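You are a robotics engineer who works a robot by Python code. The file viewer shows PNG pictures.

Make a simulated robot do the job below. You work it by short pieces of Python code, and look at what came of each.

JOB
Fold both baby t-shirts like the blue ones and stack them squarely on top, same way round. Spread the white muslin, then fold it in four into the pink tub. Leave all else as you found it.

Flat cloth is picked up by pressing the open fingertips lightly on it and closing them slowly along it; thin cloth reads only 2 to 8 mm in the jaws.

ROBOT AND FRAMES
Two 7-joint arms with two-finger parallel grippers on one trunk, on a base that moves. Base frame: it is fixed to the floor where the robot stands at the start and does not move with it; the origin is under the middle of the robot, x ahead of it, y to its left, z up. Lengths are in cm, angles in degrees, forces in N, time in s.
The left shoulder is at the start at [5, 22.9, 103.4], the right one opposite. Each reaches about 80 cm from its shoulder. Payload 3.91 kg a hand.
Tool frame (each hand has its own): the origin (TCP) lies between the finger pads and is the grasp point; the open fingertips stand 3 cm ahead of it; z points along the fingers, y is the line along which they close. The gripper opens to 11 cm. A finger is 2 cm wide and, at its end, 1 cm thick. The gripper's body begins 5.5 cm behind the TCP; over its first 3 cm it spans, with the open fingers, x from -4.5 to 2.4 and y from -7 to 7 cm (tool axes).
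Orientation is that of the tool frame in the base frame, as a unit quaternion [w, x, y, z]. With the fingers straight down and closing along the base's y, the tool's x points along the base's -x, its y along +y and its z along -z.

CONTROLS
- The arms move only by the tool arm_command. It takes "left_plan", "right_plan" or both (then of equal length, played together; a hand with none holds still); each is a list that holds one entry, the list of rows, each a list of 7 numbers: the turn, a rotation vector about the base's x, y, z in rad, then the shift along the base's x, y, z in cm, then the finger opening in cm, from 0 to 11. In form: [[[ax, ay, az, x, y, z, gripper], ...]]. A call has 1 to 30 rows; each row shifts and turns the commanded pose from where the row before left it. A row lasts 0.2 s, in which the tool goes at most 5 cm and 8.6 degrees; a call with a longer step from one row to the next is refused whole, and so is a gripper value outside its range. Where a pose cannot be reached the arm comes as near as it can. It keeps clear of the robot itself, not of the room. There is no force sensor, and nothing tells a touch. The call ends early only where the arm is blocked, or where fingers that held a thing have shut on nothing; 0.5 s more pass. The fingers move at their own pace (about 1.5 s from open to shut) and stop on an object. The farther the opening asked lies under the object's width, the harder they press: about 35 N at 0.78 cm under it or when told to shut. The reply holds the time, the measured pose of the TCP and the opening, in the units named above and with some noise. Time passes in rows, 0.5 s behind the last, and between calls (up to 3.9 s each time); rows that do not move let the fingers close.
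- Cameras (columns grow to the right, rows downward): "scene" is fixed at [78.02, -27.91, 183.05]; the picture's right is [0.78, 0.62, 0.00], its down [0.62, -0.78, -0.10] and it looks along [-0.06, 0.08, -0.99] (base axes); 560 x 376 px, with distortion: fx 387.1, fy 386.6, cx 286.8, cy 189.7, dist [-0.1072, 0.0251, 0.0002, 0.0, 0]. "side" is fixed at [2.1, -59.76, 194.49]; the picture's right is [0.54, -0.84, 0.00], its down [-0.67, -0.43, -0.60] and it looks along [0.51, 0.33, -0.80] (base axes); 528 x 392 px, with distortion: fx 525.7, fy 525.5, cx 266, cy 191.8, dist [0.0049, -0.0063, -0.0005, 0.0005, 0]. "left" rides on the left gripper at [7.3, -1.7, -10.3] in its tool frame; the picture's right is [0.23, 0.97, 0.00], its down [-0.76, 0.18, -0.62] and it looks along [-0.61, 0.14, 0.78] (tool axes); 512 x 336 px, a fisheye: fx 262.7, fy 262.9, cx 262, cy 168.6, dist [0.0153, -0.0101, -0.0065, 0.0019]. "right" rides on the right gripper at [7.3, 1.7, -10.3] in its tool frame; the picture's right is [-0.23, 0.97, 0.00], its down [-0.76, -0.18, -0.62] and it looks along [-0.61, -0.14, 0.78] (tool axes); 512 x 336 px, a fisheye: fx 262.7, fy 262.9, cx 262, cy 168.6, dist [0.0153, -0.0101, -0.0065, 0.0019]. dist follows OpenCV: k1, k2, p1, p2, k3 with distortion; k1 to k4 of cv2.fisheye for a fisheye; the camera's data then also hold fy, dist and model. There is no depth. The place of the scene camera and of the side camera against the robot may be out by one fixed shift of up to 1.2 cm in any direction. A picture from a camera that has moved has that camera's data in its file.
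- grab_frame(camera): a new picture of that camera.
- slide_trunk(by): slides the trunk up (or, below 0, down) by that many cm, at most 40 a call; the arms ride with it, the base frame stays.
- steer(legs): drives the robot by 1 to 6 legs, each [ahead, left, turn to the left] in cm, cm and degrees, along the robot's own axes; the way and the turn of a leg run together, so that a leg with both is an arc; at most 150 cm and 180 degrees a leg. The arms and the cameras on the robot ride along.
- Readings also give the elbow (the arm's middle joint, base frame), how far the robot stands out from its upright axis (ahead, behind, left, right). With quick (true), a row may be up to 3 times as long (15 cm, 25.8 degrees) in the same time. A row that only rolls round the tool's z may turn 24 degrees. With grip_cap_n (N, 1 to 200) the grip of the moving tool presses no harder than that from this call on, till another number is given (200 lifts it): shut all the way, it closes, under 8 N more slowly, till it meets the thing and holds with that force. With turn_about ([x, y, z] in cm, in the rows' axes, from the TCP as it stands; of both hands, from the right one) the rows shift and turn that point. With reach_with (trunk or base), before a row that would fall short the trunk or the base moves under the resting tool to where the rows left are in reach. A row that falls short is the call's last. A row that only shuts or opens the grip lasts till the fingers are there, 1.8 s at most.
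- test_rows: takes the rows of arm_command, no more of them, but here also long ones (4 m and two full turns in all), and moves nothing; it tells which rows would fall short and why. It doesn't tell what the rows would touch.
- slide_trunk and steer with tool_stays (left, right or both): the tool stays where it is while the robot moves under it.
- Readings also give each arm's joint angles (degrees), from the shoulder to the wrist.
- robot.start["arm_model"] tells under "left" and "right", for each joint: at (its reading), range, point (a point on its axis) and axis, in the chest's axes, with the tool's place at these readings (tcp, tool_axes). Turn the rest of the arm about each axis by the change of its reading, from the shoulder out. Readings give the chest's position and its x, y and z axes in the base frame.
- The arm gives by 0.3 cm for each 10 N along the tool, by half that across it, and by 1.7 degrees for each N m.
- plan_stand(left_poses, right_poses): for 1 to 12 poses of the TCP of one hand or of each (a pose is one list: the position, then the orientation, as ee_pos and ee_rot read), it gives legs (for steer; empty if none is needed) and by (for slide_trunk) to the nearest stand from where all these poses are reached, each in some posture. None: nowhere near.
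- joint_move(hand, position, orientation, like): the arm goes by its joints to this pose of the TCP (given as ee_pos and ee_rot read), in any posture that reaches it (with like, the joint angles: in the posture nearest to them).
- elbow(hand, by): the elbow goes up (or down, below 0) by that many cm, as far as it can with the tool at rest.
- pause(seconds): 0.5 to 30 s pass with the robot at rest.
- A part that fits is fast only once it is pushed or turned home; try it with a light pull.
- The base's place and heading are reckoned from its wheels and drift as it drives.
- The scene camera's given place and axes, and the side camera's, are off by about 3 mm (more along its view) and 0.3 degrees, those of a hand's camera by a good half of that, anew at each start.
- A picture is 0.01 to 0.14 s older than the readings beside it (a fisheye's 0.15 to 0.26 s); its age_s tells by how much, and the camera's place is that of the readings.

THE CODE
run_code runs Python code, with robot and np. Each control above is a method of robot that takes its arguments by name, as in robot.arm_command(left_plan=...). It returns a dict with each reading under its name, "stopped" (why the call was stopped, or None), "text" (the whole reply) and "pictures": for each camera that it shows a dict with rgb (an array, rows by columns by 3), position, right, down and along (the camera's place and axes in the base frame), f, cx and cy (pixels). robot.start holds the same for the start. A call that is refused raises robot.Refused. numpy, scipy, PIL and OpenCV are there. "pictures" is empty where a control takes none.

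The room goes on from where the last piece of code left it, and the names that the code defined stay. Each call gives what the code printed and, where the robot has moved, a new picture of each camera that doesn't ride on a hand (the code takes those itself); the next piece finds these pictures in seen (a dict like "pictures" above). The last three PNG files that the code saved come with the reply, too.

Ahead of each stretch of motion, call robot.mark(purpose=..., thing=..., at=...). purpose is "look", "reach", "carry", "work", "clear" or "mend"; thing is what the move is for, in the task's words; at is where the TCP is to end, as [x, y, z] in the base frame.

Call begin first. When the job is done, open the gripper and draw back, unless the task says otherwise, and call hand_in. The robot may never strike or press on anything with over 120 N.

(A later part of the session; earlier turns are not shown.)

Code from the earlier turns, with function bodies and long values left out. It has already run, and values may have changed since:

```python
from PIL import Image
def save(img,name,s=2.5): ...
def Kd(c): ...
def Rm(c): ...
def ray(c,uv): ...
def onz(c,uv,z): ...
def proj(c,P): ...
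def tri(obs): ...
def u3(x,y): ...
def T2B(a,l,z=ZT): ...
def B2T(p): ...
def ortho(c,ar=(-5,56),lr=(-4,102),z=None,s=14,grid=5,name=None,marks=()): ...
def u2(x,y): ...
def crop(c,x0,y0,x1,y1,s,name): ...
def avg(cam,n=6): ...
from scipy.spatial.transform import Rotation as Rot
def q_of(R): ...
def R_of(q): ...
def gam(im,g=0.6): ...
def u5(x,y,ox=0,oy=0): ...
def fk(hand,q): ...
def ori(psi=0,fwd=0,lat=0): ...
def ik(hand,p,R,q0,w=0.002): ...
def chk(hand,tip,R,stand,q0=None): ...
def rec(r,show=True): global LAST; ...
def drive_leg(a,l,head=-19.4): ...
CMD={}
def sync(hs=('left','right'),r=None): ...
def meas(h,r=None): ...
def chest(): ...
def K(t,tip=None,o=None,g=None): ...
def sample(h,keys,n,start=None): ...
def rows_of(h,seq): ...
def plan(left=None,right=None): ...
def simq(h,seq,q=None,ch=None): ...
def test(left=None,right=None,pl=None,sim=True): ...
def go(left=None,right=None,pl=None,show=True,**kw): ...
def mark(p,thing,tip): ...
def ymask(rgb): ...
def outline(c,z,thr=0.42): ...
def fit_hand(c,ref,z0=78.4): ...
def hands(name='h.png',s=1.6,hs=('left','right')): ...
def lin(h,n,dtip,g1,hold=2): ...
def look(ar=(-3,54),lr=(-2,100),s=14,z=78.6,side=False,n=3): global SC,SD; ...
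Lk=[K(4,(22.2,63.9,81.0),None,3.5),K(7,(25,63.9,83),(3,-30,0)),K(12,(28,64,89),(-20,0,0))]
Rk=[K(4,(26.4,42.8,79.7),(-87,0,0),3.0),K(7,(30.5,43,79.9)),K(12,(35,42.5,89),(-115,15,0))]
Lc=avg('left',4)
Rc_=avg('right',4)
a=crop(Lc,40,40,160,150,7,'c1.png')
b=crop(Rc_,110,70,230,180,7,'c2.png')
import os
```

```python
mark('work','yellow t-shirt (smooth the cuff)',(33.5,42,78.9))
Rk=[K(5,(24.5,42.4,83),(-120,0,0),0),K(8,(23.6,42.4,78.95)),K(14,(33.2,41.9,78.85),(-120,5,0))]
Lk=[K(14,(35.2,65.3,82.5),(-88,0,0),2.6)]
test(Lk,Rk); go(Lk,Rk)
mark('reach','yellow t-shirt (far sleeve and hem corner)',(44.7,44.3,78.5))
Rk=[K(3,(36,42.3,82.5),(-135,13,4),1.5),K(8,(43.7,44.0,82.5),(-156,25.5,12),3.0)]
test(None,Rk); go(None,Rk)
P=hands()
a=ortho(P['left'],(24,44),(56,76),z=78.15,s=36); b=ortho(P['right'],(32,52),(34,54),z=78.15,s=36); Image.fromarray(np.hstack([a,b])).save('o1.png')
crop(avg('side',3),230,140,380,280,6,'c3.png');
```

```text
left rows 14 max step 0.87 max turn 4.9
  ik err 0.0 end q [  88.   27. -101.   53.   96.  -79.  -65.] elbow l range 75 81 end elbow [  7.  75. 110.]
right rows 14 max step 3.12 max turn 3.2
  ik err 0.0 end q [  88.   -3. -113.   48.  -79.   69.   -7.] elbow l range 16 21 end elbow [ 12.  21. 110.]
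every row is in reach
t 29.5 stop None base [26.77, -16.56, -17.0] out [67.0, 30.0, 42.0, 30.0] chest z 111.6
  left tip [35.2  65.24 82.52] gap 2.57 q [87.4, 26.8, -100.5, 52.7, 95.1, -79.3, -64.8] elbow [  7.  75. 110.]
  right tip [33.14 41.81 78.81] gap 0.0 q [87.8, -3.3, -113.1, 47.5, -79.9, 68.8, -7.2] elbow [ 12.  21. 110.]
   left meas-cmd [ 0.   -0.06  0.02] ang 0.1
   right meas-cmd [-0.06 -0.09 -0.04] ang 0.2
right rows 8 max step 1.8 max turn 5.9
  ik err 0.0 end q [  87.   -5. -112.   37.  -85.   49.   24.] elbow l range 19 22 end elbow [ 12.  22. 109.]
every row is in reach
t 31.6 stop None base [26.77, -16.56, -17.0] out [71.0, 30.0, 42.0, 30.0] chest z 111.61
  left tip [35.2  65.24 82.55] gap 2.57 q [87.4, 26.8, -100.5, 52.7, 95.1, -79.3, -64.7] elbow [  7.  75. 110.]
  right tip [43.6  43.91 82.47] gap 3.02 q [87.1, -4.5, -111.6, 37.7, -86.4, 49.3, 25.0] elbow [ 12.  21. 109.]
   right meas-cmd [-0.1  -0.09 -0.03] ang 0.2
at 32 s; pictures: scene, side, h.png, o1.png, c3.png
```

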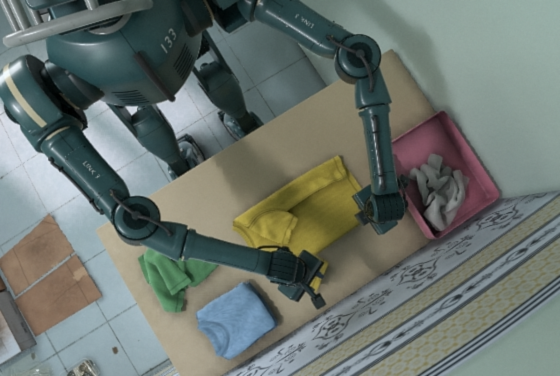

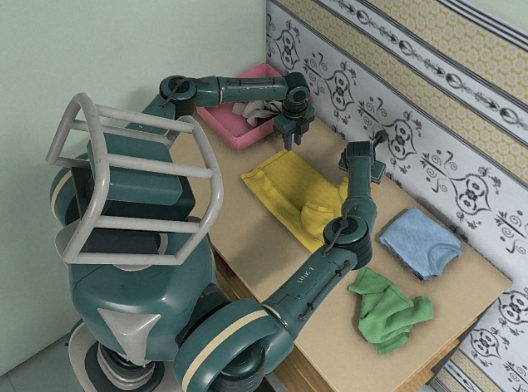

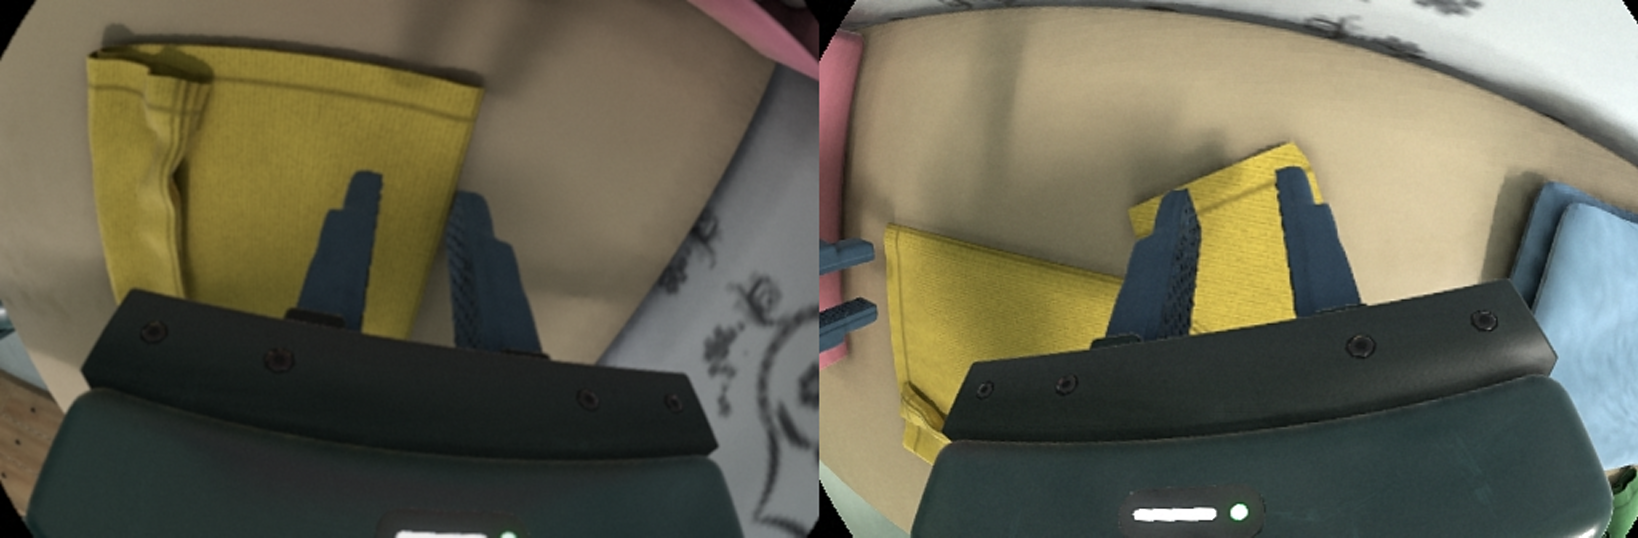

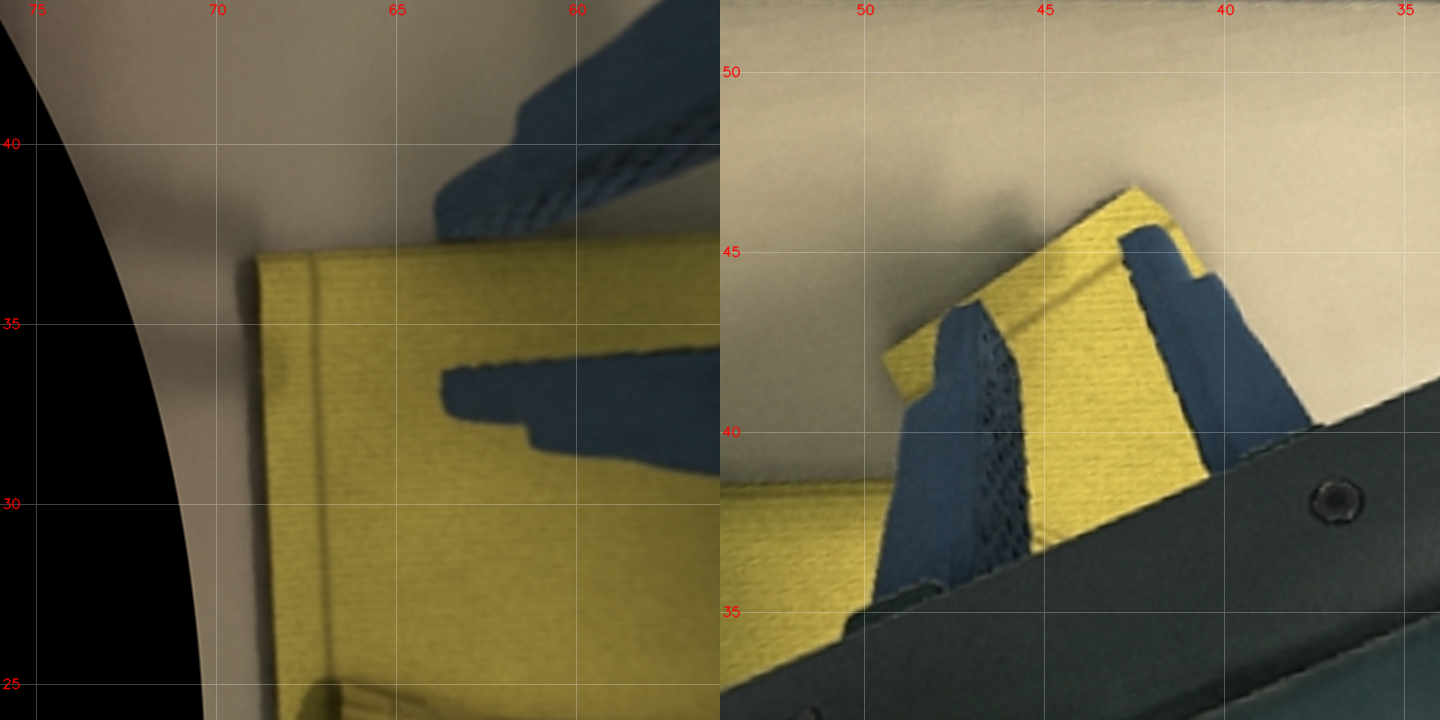

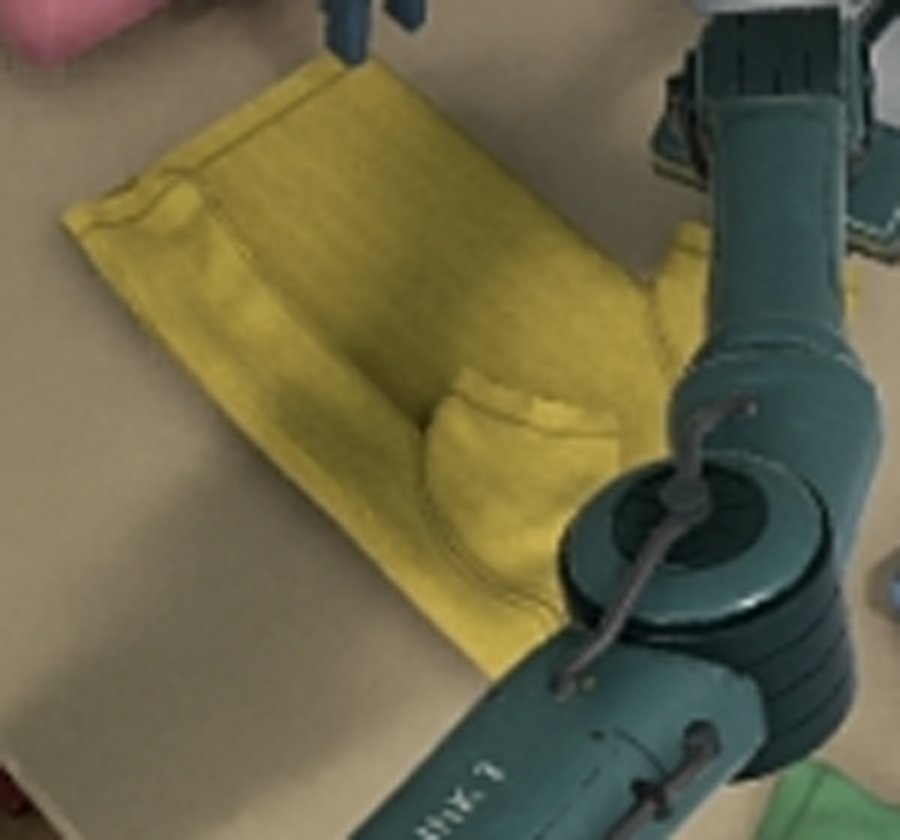

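```python
Lk=[K(4,(35.45,66.5,79.0)),K(7,(35.45,66.5,77.9))]
Rk=[K(4,(45.2,44.2,79.6),(-154,27.5,14.2)),K(7,(45.2,44.2,78.3))]
test(Lk,Rk); go(Lk,Rk); P=hands()
```

```text
left rows 7 max step 1.2 max turn 0.0
  ik err 0.0 end q [  83.   25. -101.   47.   95.  -75.  -69.] elbow l range 74 75 end elbow [  7.  74. 107.]
right rows 7 max step 1.03 max turn 0.8
  ik err 0.0 end q [  79.  -11. -109.   22.  -84.   44.   12.] elbow l range 22 25 end elbow [ 10.  25. 105.]
every row is in reach
t 33.3 stop None base [26.77, -16.56, -17.0] out [72.0, 30.0, 41.0, 30.0] chest z 111.61
  left tip [35.45 66.51 77.91] gap 2.57 q [82.1, 25.2, -99.9, 46.9, 93.7, -75.4, -68.5] elbow [  7.  74. 107.]
  right tip [45.23 44.15 78.36] gap 3.02 q [79.2, -10.7, -109.1, 21.4, -84.6, 44.5, 12.3] elbow [ 10.  25. 105.]
   left meas-cmd [0.   0.01 0.01] ang 0.3
   right meas-cmd [ 0.03 -0.05  0.06] ang 0.4
at 33 s; pictures: scene, side, h.png
```

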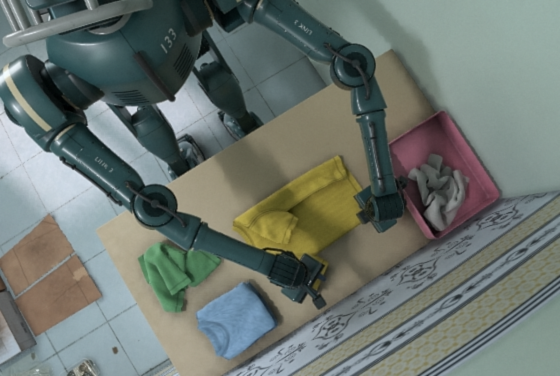

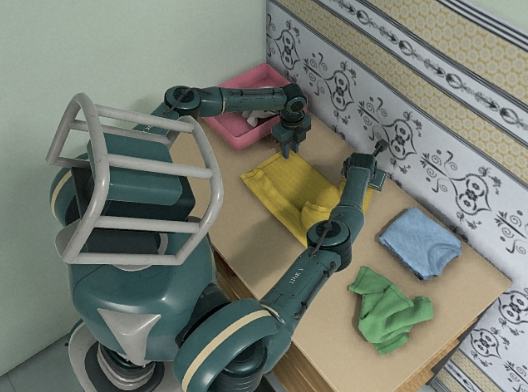

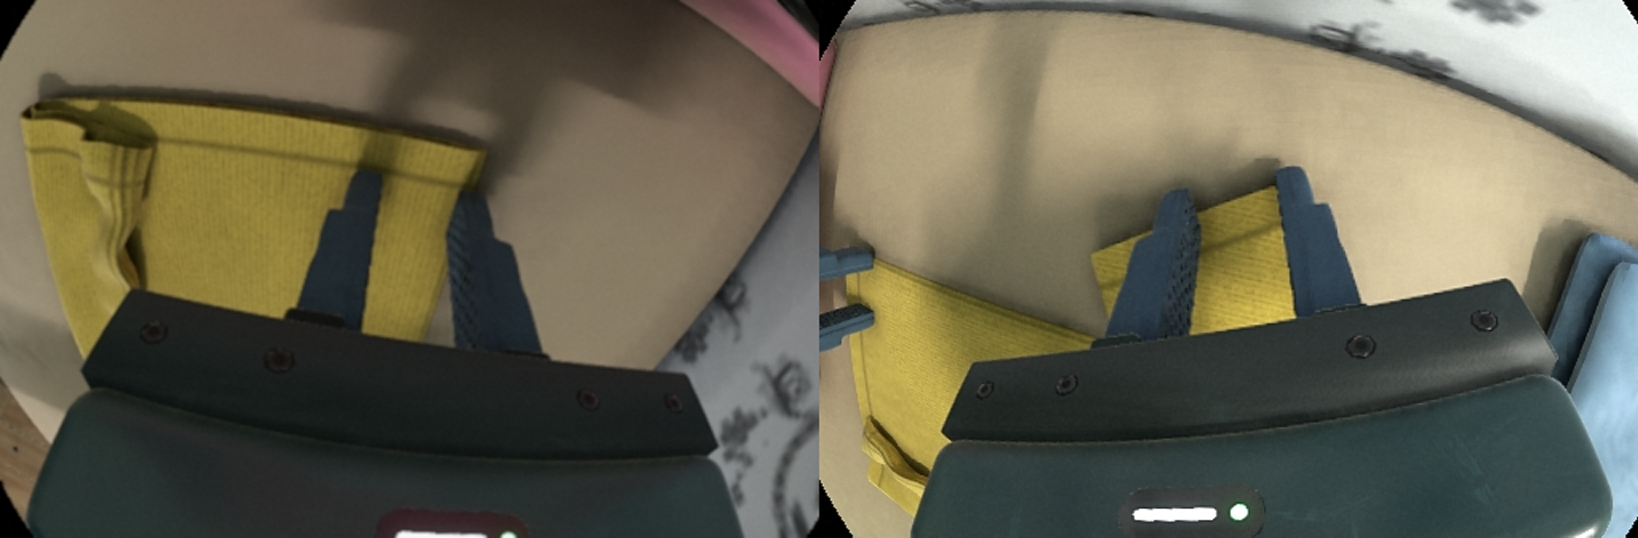

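```python
def give(h): return meas(h)[0][2]-CMD[h]['tip'][2]
def press(hs=('left','right'),step=0.3,need=0.11,tries=3):
    for i in range(tries):
        todo=[h for h in hs if give(h)<need]
        if not todo: break
        go(pl={h:lin(h,1,(0,0,-step),CMD[h]['g'],0) for h in todo},show=False)
    print({h:(round(float(give(h)),2),meas(h)[0].round(2)) for h in hs}); return all(give(h)>=need for h in hs)
if press():
    mark('work','yellow t-shirt (fold the far side in)',(29.5,66.3,80))
    go(pl={'left':lin('left',6,(-1.1,-0.03,0),0),'right':lin('right',6,(0,0,0),0)})
P=hands()
```

```text
{'left': (0.17, array([35.42, 66.5 , 77.77])), 'right': (0.3, array([45.25, 44.18, 78.3 ]))}
t 35.5 stop None base [26.77, -16.56, -17.0] out [72.0, 30.0, 42.0, 30.0] chest z 111.41
  left tip [34.39 66.39 77.79] gap 0.35 q [83.6, 27.6, -102.8, 51.9, 95.5, -74.1, -66.3] elbow [  7.  75. 108.]
  right tip [45.24 44.23 78.31] gap 0.42 q [79.2, -11.0, -109.1, 20.9, -84.6, 44.5, 12.0] elbow [ 10.  25. 105.]
   left meas-cmd [ 0.04 -0.08  0.19] ang 0.2
   right meas-cmd [0.04 0.03 0.31] ang 0.4
at 36 s; pictures: scene, side, h.png
```

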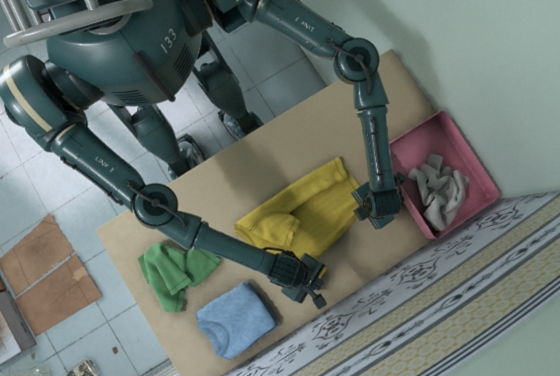

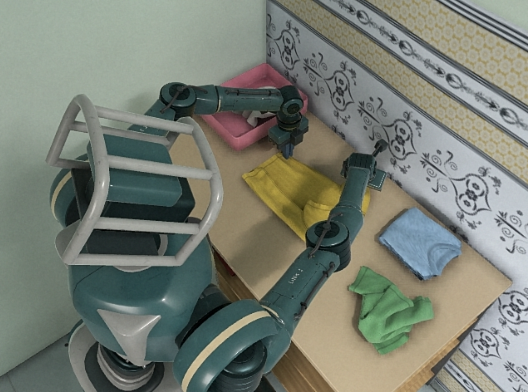

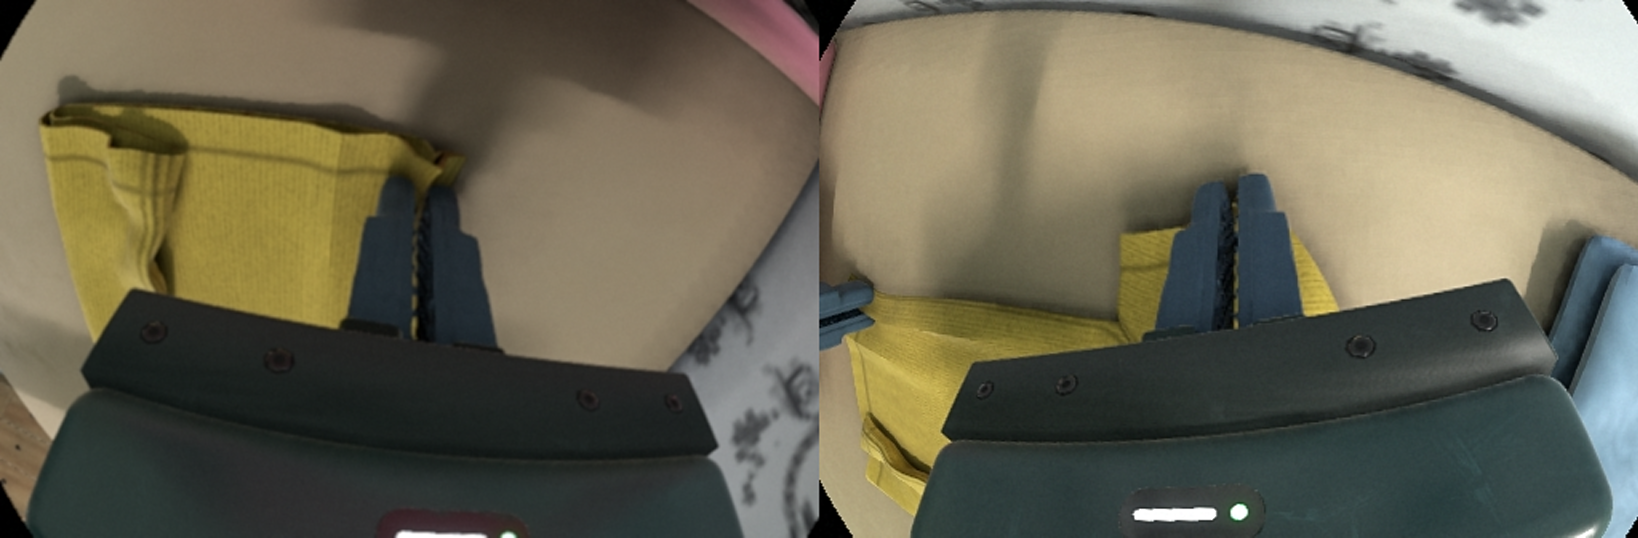

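```python
def rl(R,deg): return Rot.from_euler('y',-deg,degrees=True).as_matrix()@R
R0_=CMD['right']['R']
Lk=[K(4,(33.7,66.4,79.5),(-88,8,0)),K(8,(31.9,66.35,80.4),(-88,18,0)),K(13,(29.9,66.3,80.0),(-88,30,0))]
Rk=[K(4,(41.5,44.1,83.3),rl(R0_,10)),K(8,(34.5,43.8,86.0),rl(R0_,22)),K(13,(26.0,43.5,83.2),rl(R0_,36))]
test(Lk,Rk); go(Lk,Rk)
P=hands(); look((5,45),(25,75),s=18); crop(avg('side',3),230,140,380,280,6,'c3.png');
```

```text
left rows 13 max step 0.67 max turn 2.5
  ik err 0.0 end q [  86.   53. -107.  101.   55.  -53.  -27.] elbow l range 76 86 end elbow [ -2.  86. 109.]
right rows 13 max step 2.13 max turn 3.0
  ik err 0.0 end q [ 100.   -2. -138.  108. -163.   75.  121.] elbow l range 13 21 end elbow [ 12.  20. 116.]
every row is in reach
t 38.9 stop None base [26.77, -16.56, -17.0] out [57.0, 30.0, 53.0, 30.0] chest z 111.82
  left tip [29.95 66.33 80.  ] gap 0.34 q [85.9, 52.2, -108.0, 100.9, 55.2, -52.2, -26.3] elbow [ -1.  86. 110.]
  right tip [26.   43.52 83.14] gap 0.41 q [98.7, -1.5, -137.0, 107.5, -163.8, 75.5, 119.5] elbow [ 12.  19. 115.]
   left meas-cmd [ 0.05  0.03 -0.  ] ang 0.2
   right meas-cmd [-0.    0.02 -0.06] ang 0.3
at 39 s; pictures: scene, side, h.png, o1.png, c3.png
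```

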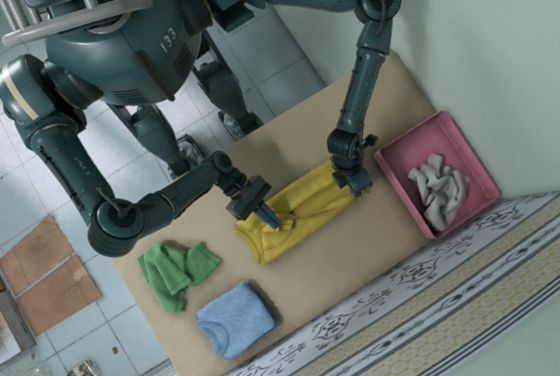

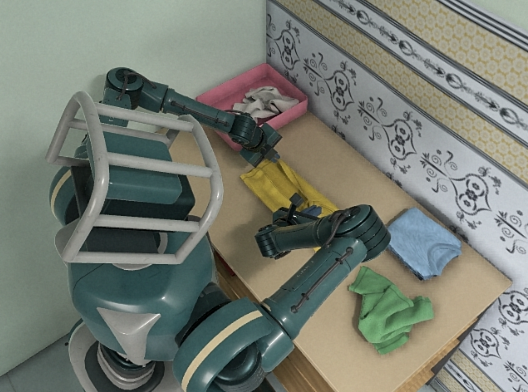

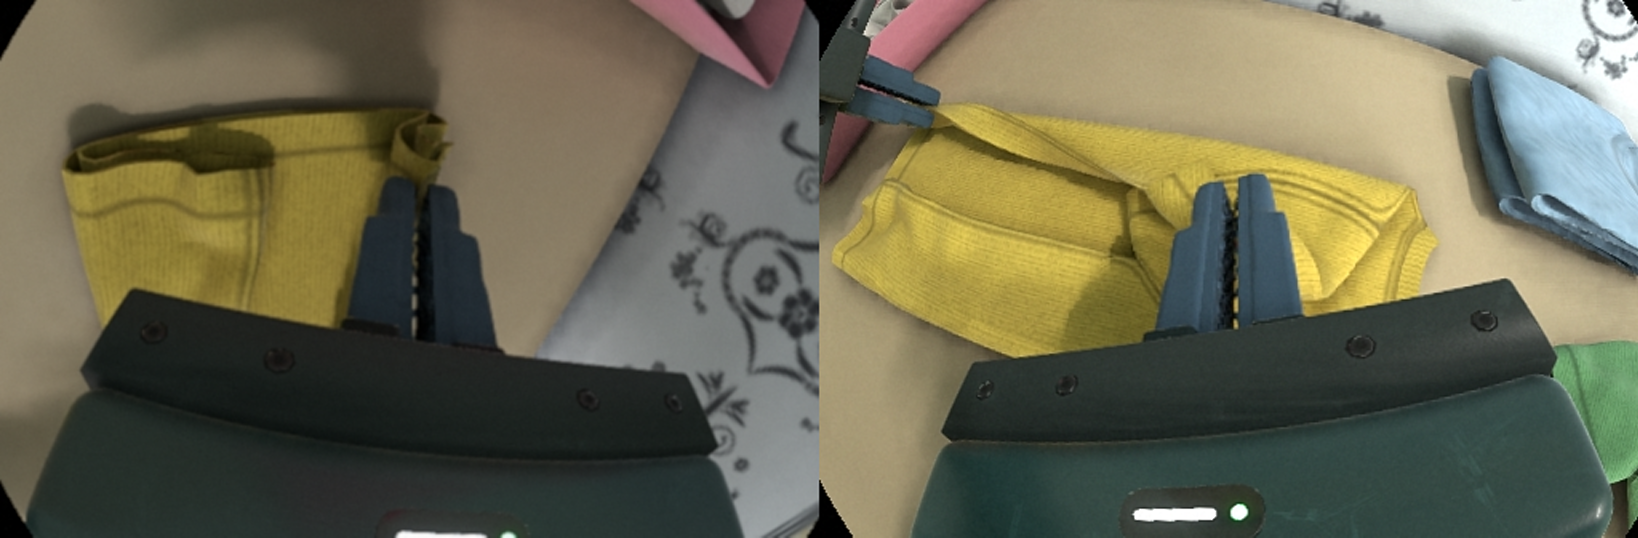

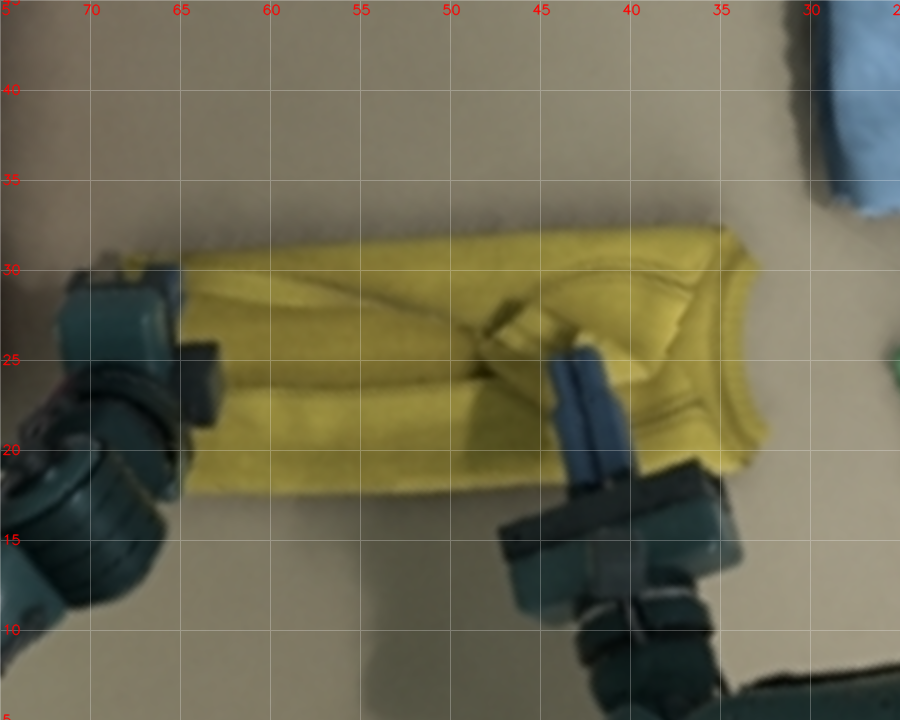

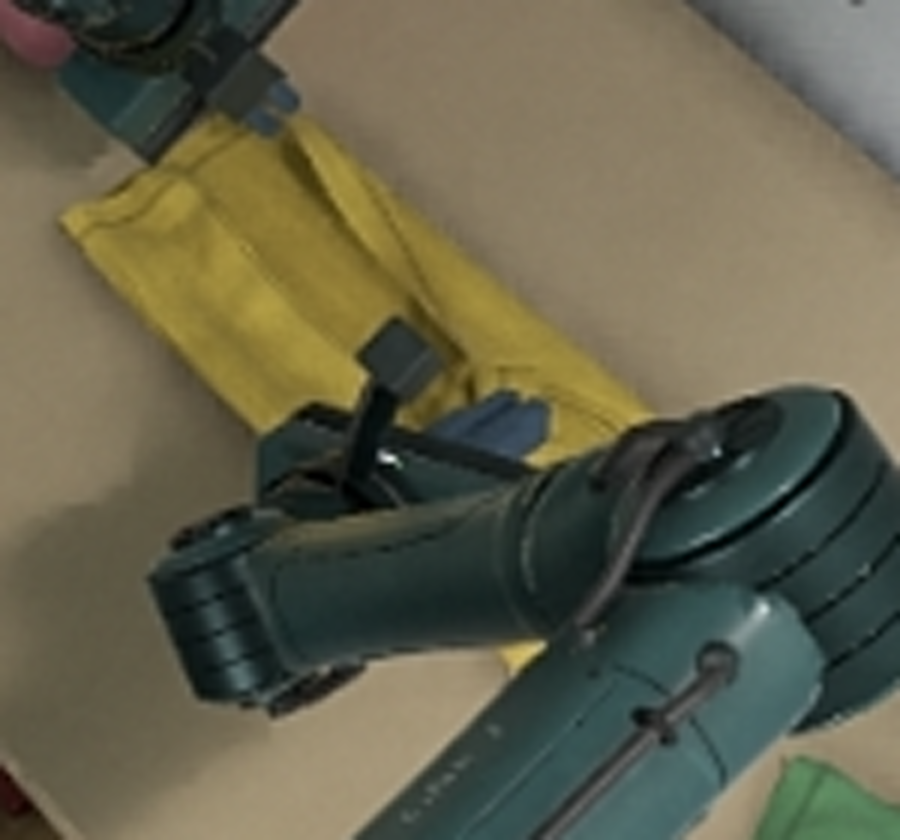

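```python
Lk=[K(3,(29.2,66.3,79.8)),K(6,(28.2,66.3,79.6),(-88,22,0),1.8),K(9,(26.6,66.3,79.6),(-88,14,0)),K(14,(22,67,88),(-55,8,0),3)]
Rk=[K(4,(22.8,43.3,82.4),rl(R0_,32)),K(7,(22.0,43.3,82.3),None,4),K(10,(19.5,43,84),rl(R0_,22)),K(14,(19,42,90),rl(R0_,2))]
test(Lk,Rk); go(Lk,Rk)
P=hands(); look((5,45),(25,75),s=18); crop(avg('side',3),230,140,380,280,6,'c3.png');
```

```text
left rows 14 max step 2.84 max turn 6.7
  ik err 0.0 end q [  97.   56. -102.  106.   86.  -77.   -8.] elbow l range 85 87 end elbow [ -3.  87. 114.]
right rows 14 max step 2.1 max turn 5.0
  ik err 0.0 end q [ 117.   13. -122.  118. -115.   53.   93.] elbow l range 12 20 end elbow [  9.  12. 125.]
every row is in reach
t 42.2 stop None base [26.77, -16.56, -17.0] out [53.0, 30.0, 54.0, 35.0] chest z 111.59
  left tip [21.99 66.99 88.06] gap 3.02 q [97.1, 56.7, -102.3, 105.8, 86.2, -77.1, -8.0] elbow [ -3.  87. 114.]
  right tip [18.99 41.95 90.05] gap 3.96 q [116.5, 13.4, -120.8, 118.2, -114.0, 53.7, 91.9] elbow [  9.  11. 124.]
   left meas-cmd [-0.01 -0.01  0.06] ang 0.3
   right meas-cmd [-0.01 -0.05  0.05] ang 0.3
at 42 s; pictures: scene, side, h.png, o1.png, c3.png
```

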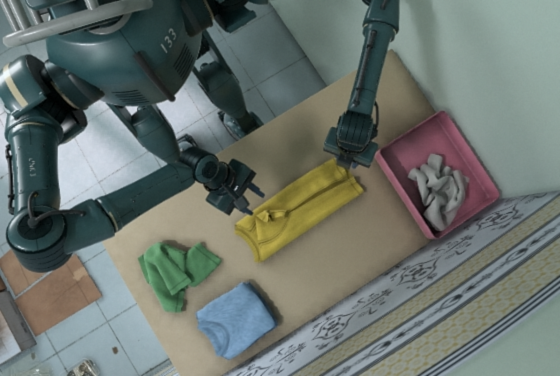

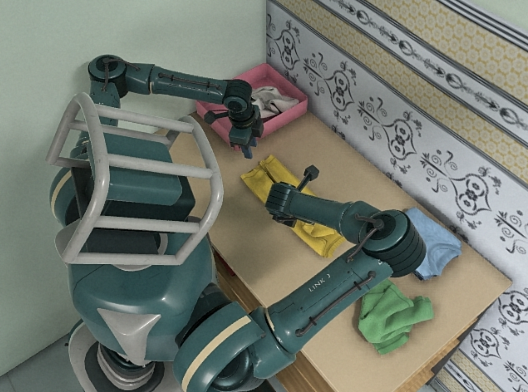

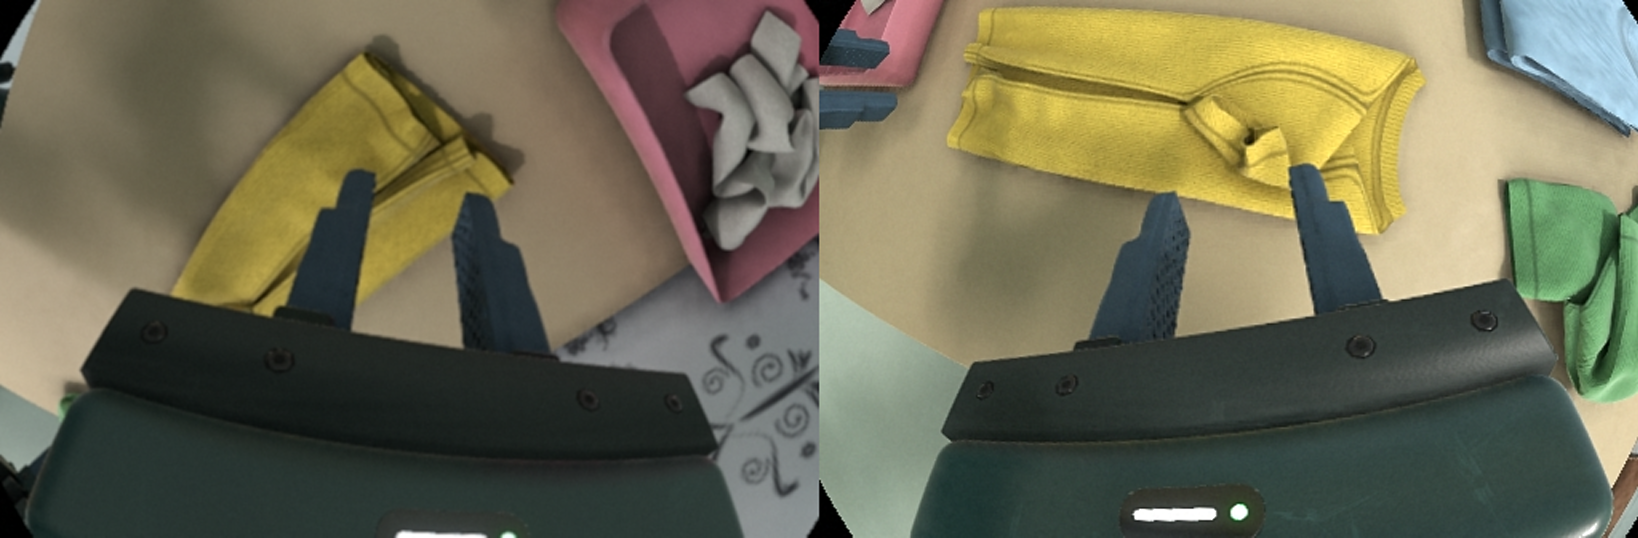

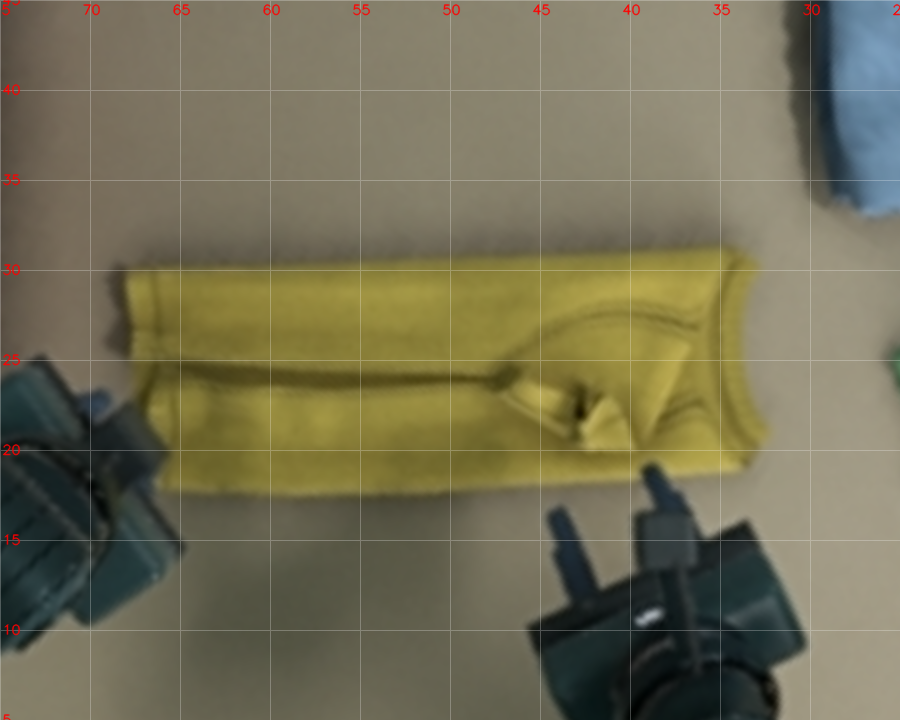

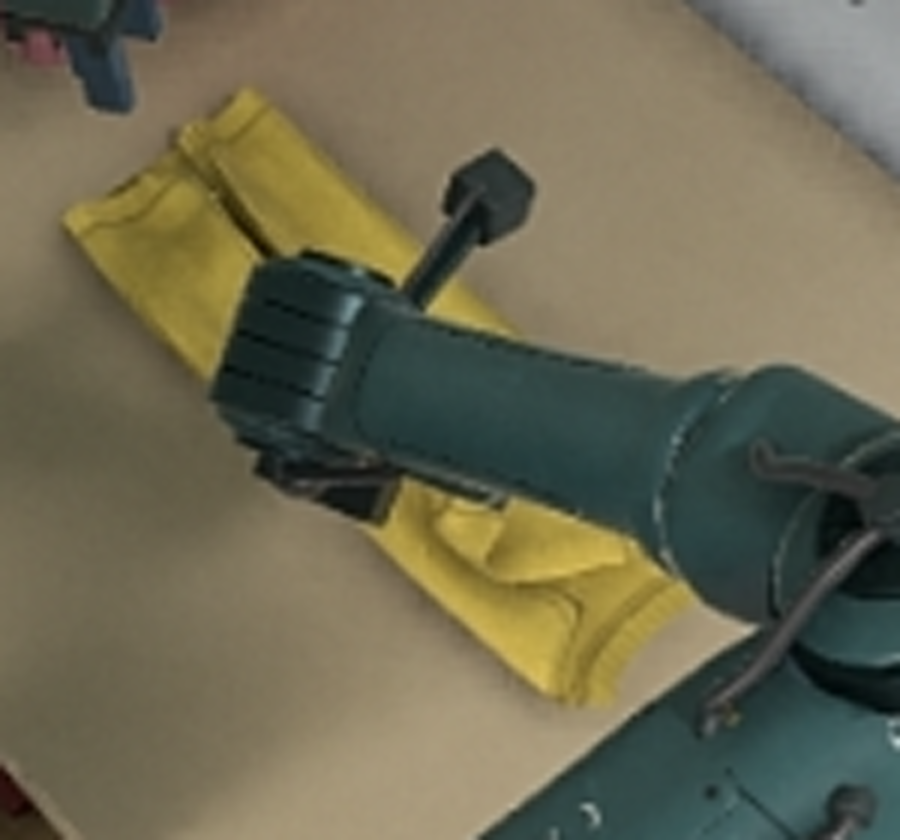

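```python
Lc=avg('left',4); Rc_=avg('right',4); SD=avg('side',6); SC=avg('scene',6)
a=ortho(Rc_,(14,34),(32,52),z=79.0,s=36,grid=2); b=ortho(SC,(14,34),(32,52),z=79.0,s=36,grid=2); Image.fromarray(np.hstack([a,b])).save('o1.png')
ims=[ortho(c,(15,33),(58,72),z=79.0,s=36,grid=2) for c in (Lc,Rc_,SD)]; Image.fromarray(np.hstack(ims)).save('o2.png')
a=crop(Lc,200,20,330,150,6,'c1.png'); b=crop(Rc_,200,20,330,150,6,'c1.png'); Image.fromarray(np.hstack([gam(a,.75),b])).save('c1.png')
print(B2T(Lc['position']),B2T(Rc_['position']),B2T(SC['position']),B2T(SD['position']))
```

```text
[ 14.51351295  71.92450724 100.44      ] [ 19.14255315  40.26452482 105.17      ] [ 27.7662138   44.64784285 183.05      ] [-33.26391834 -10.61147194 194.49      ]
at 42 s; pictures: o1.png, o2.png, c1.png
```

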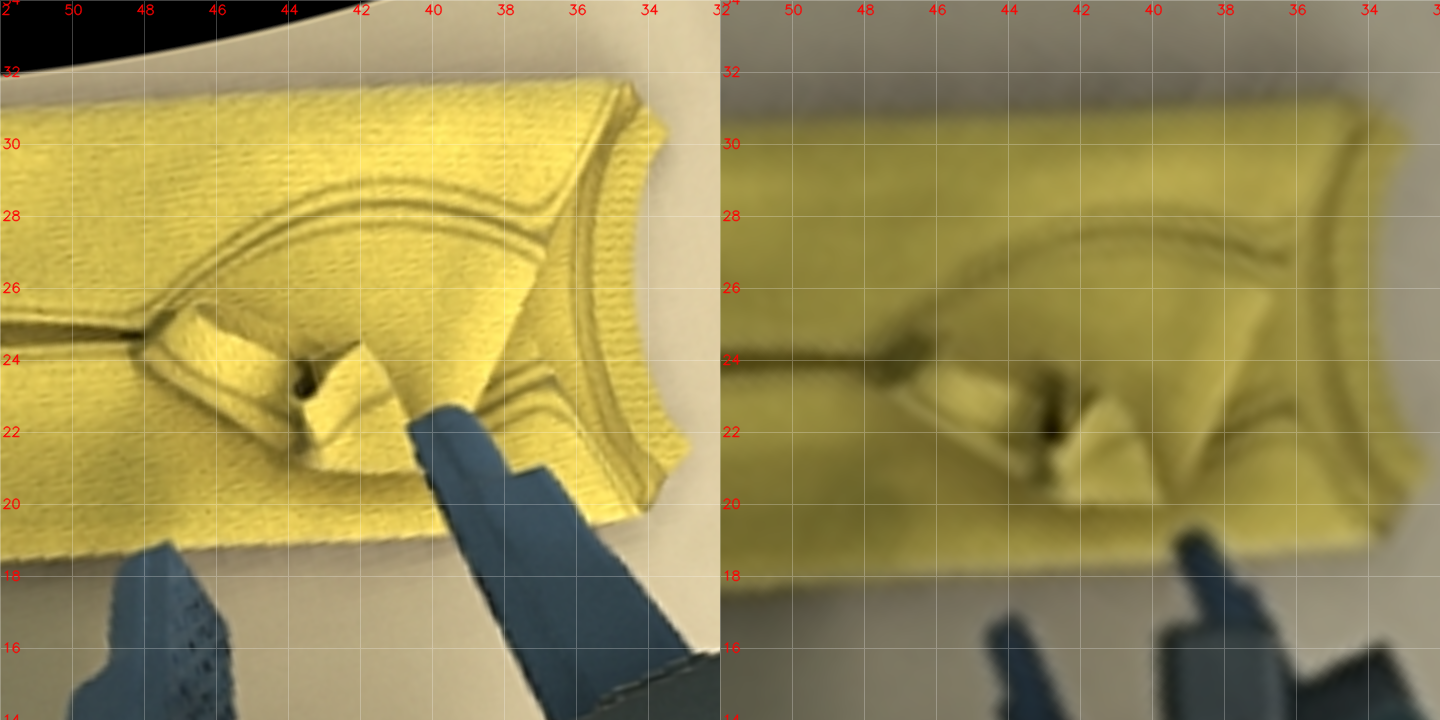

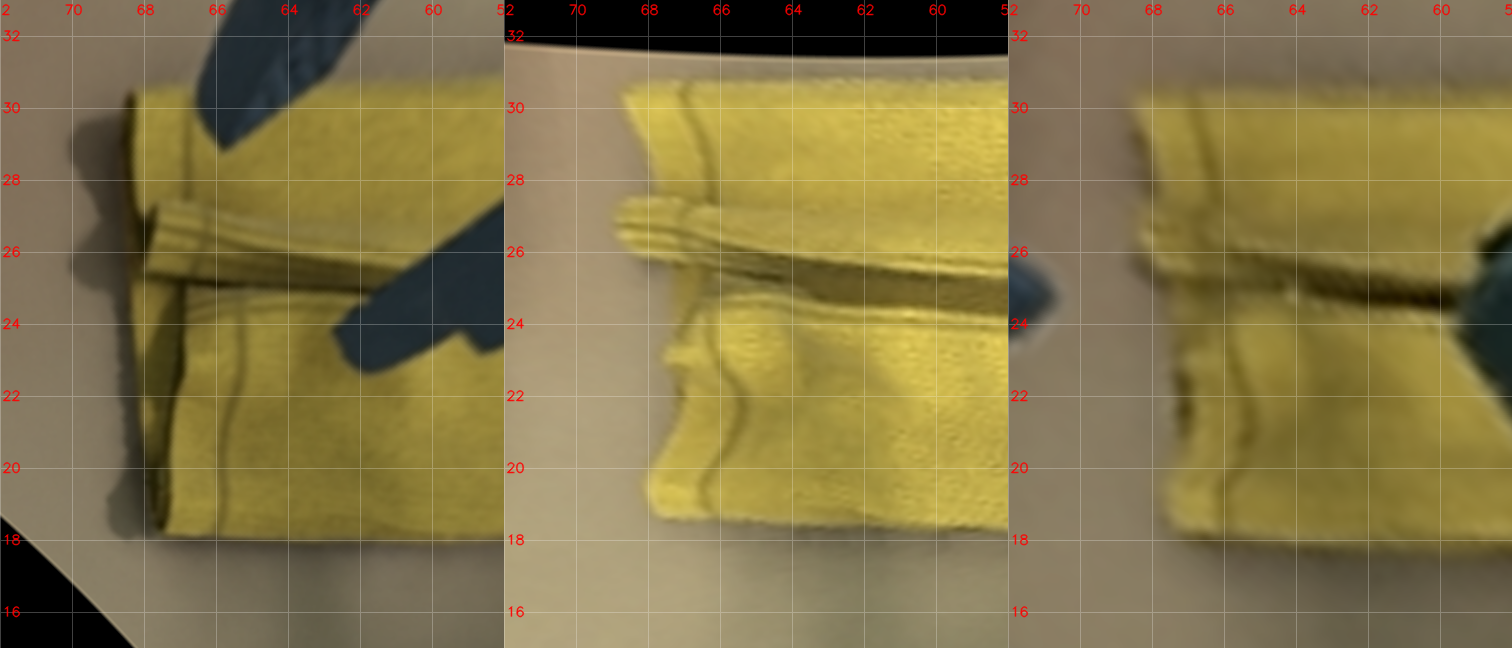

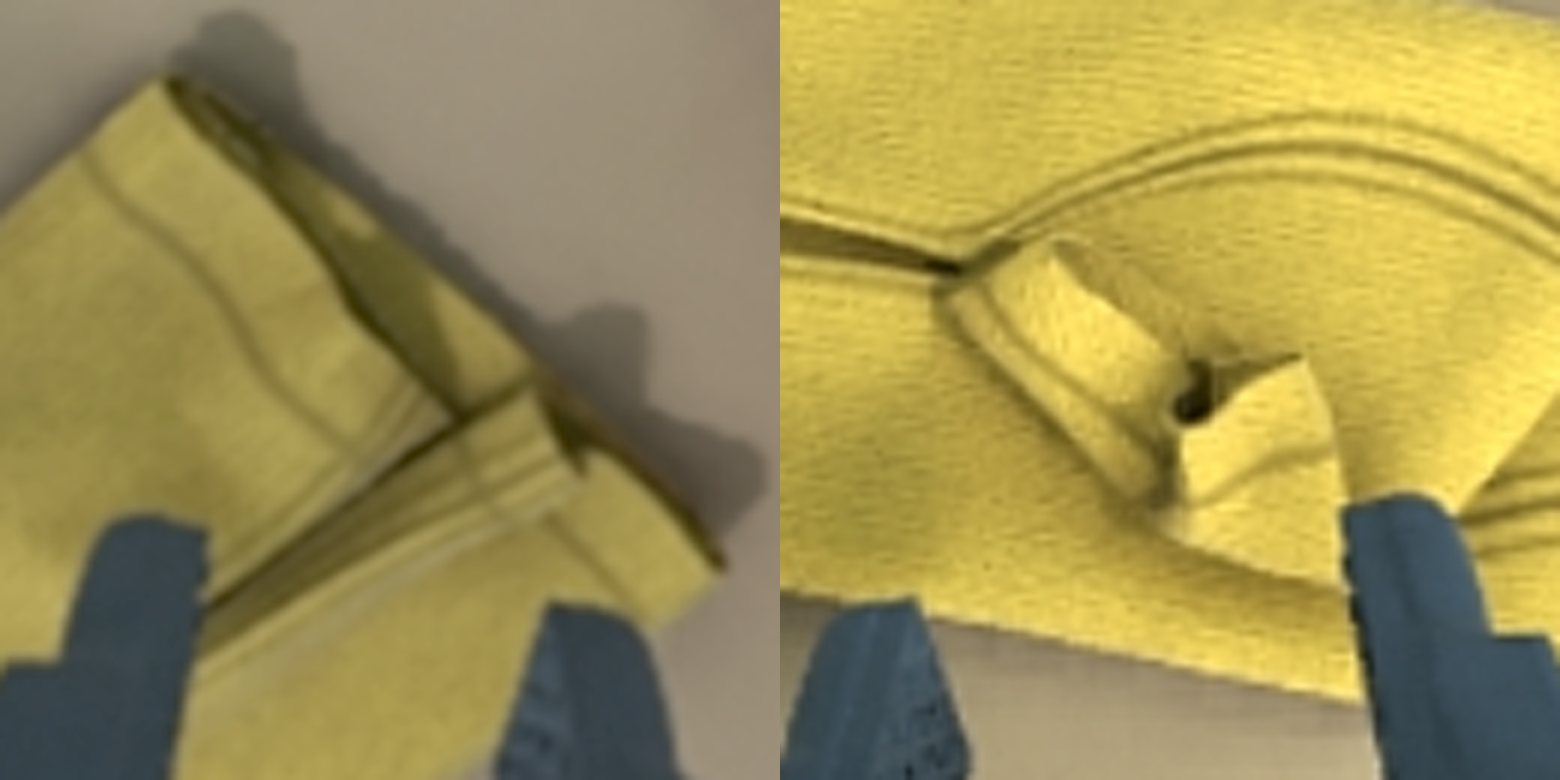

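```python
def otri(obs,z):
    "obs: (cam,(a,l) as read in an ortho view at height z,(da,dl,dz) offset of that camera's frame)"
    A=np.zeros((3,3)); b=np.zeros(3)
    for c,(a,l),off in obs:
        o=B2T(c['position'])-off; p=np.array([a,l,z])-off; v=(p-o)/np.linalg.norm(p-o); M=np.eye(3)-np.outer(v,v); A+=M; b+=M@o
    return np.linalg.solve(A,b).round(2)
mark('mend','yellow t-shirt (far flap, folded too far in)',(22.3,41.8,79.2))
Lk=[K(8,(26.6,66.3,81.5),(-88,0,0),2.7)]; Rk=[K(11,(22.4,41.7,83.2),(-90,0,0),4.2)]
test(Lk,Rk); go(Lk,Rk); P=hands()
a=ortho(P['left'],(18,34),(58,74),z=78.6,s=40,grid=2); b=ortho(P['right'],(16,32),(34,50),z=79.0,s=40,grid=2); Image.fromarray(np.hstack([a,b])).save('o1.png'); print(B2T(P['left']['position']),B2T(P['right']['position']))
```

```text
left rows 11 max step 1.26 max turn 4.2
  ik err 0.0 end q [  89.   43. -104.   83.   91.  -76.  -51.] elbow l range 82 87 end elbow [  2.  82. 111.]
right rows 11 max step 0.9 max turn 6.4
  ik err 0.0 end q [ 101.    6. -117.   81.  -74.   67.  -18.] elbow l range 11 16 end elbow [ 12.  16. 116.]
every row is in reach
t 44.8 stop None base [26.77, -16.56, -17.0] out [58.0, 30.0, 50.0, 30.0] chest z 111.6
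  left tip [26.64 66.31 81.48] gap 2.73 q [89.4, 43.3, -104.0, 83.2, 91.4, -75.6, -50.7] elbow [  2.  82. 111.]
  right tip [22.38 41.77 83.19] gap 4.26 q [101.5, 4.9, -118.0, 80.6, -73.0, 66.2, -18.7] elbow [ 12.  16. 117.]
   left meas-cmd [ 0.04  0.01 -0.02] ang 0.1
   right meas-cmd [-0.02  0.07 -0.01] ang 0.4
[24.58402151 73.40351276 94.8       ] [24.28019495 49.00744977 96.42      ]
at 45 s; pictures: scene, side, h.png, o1.png
```

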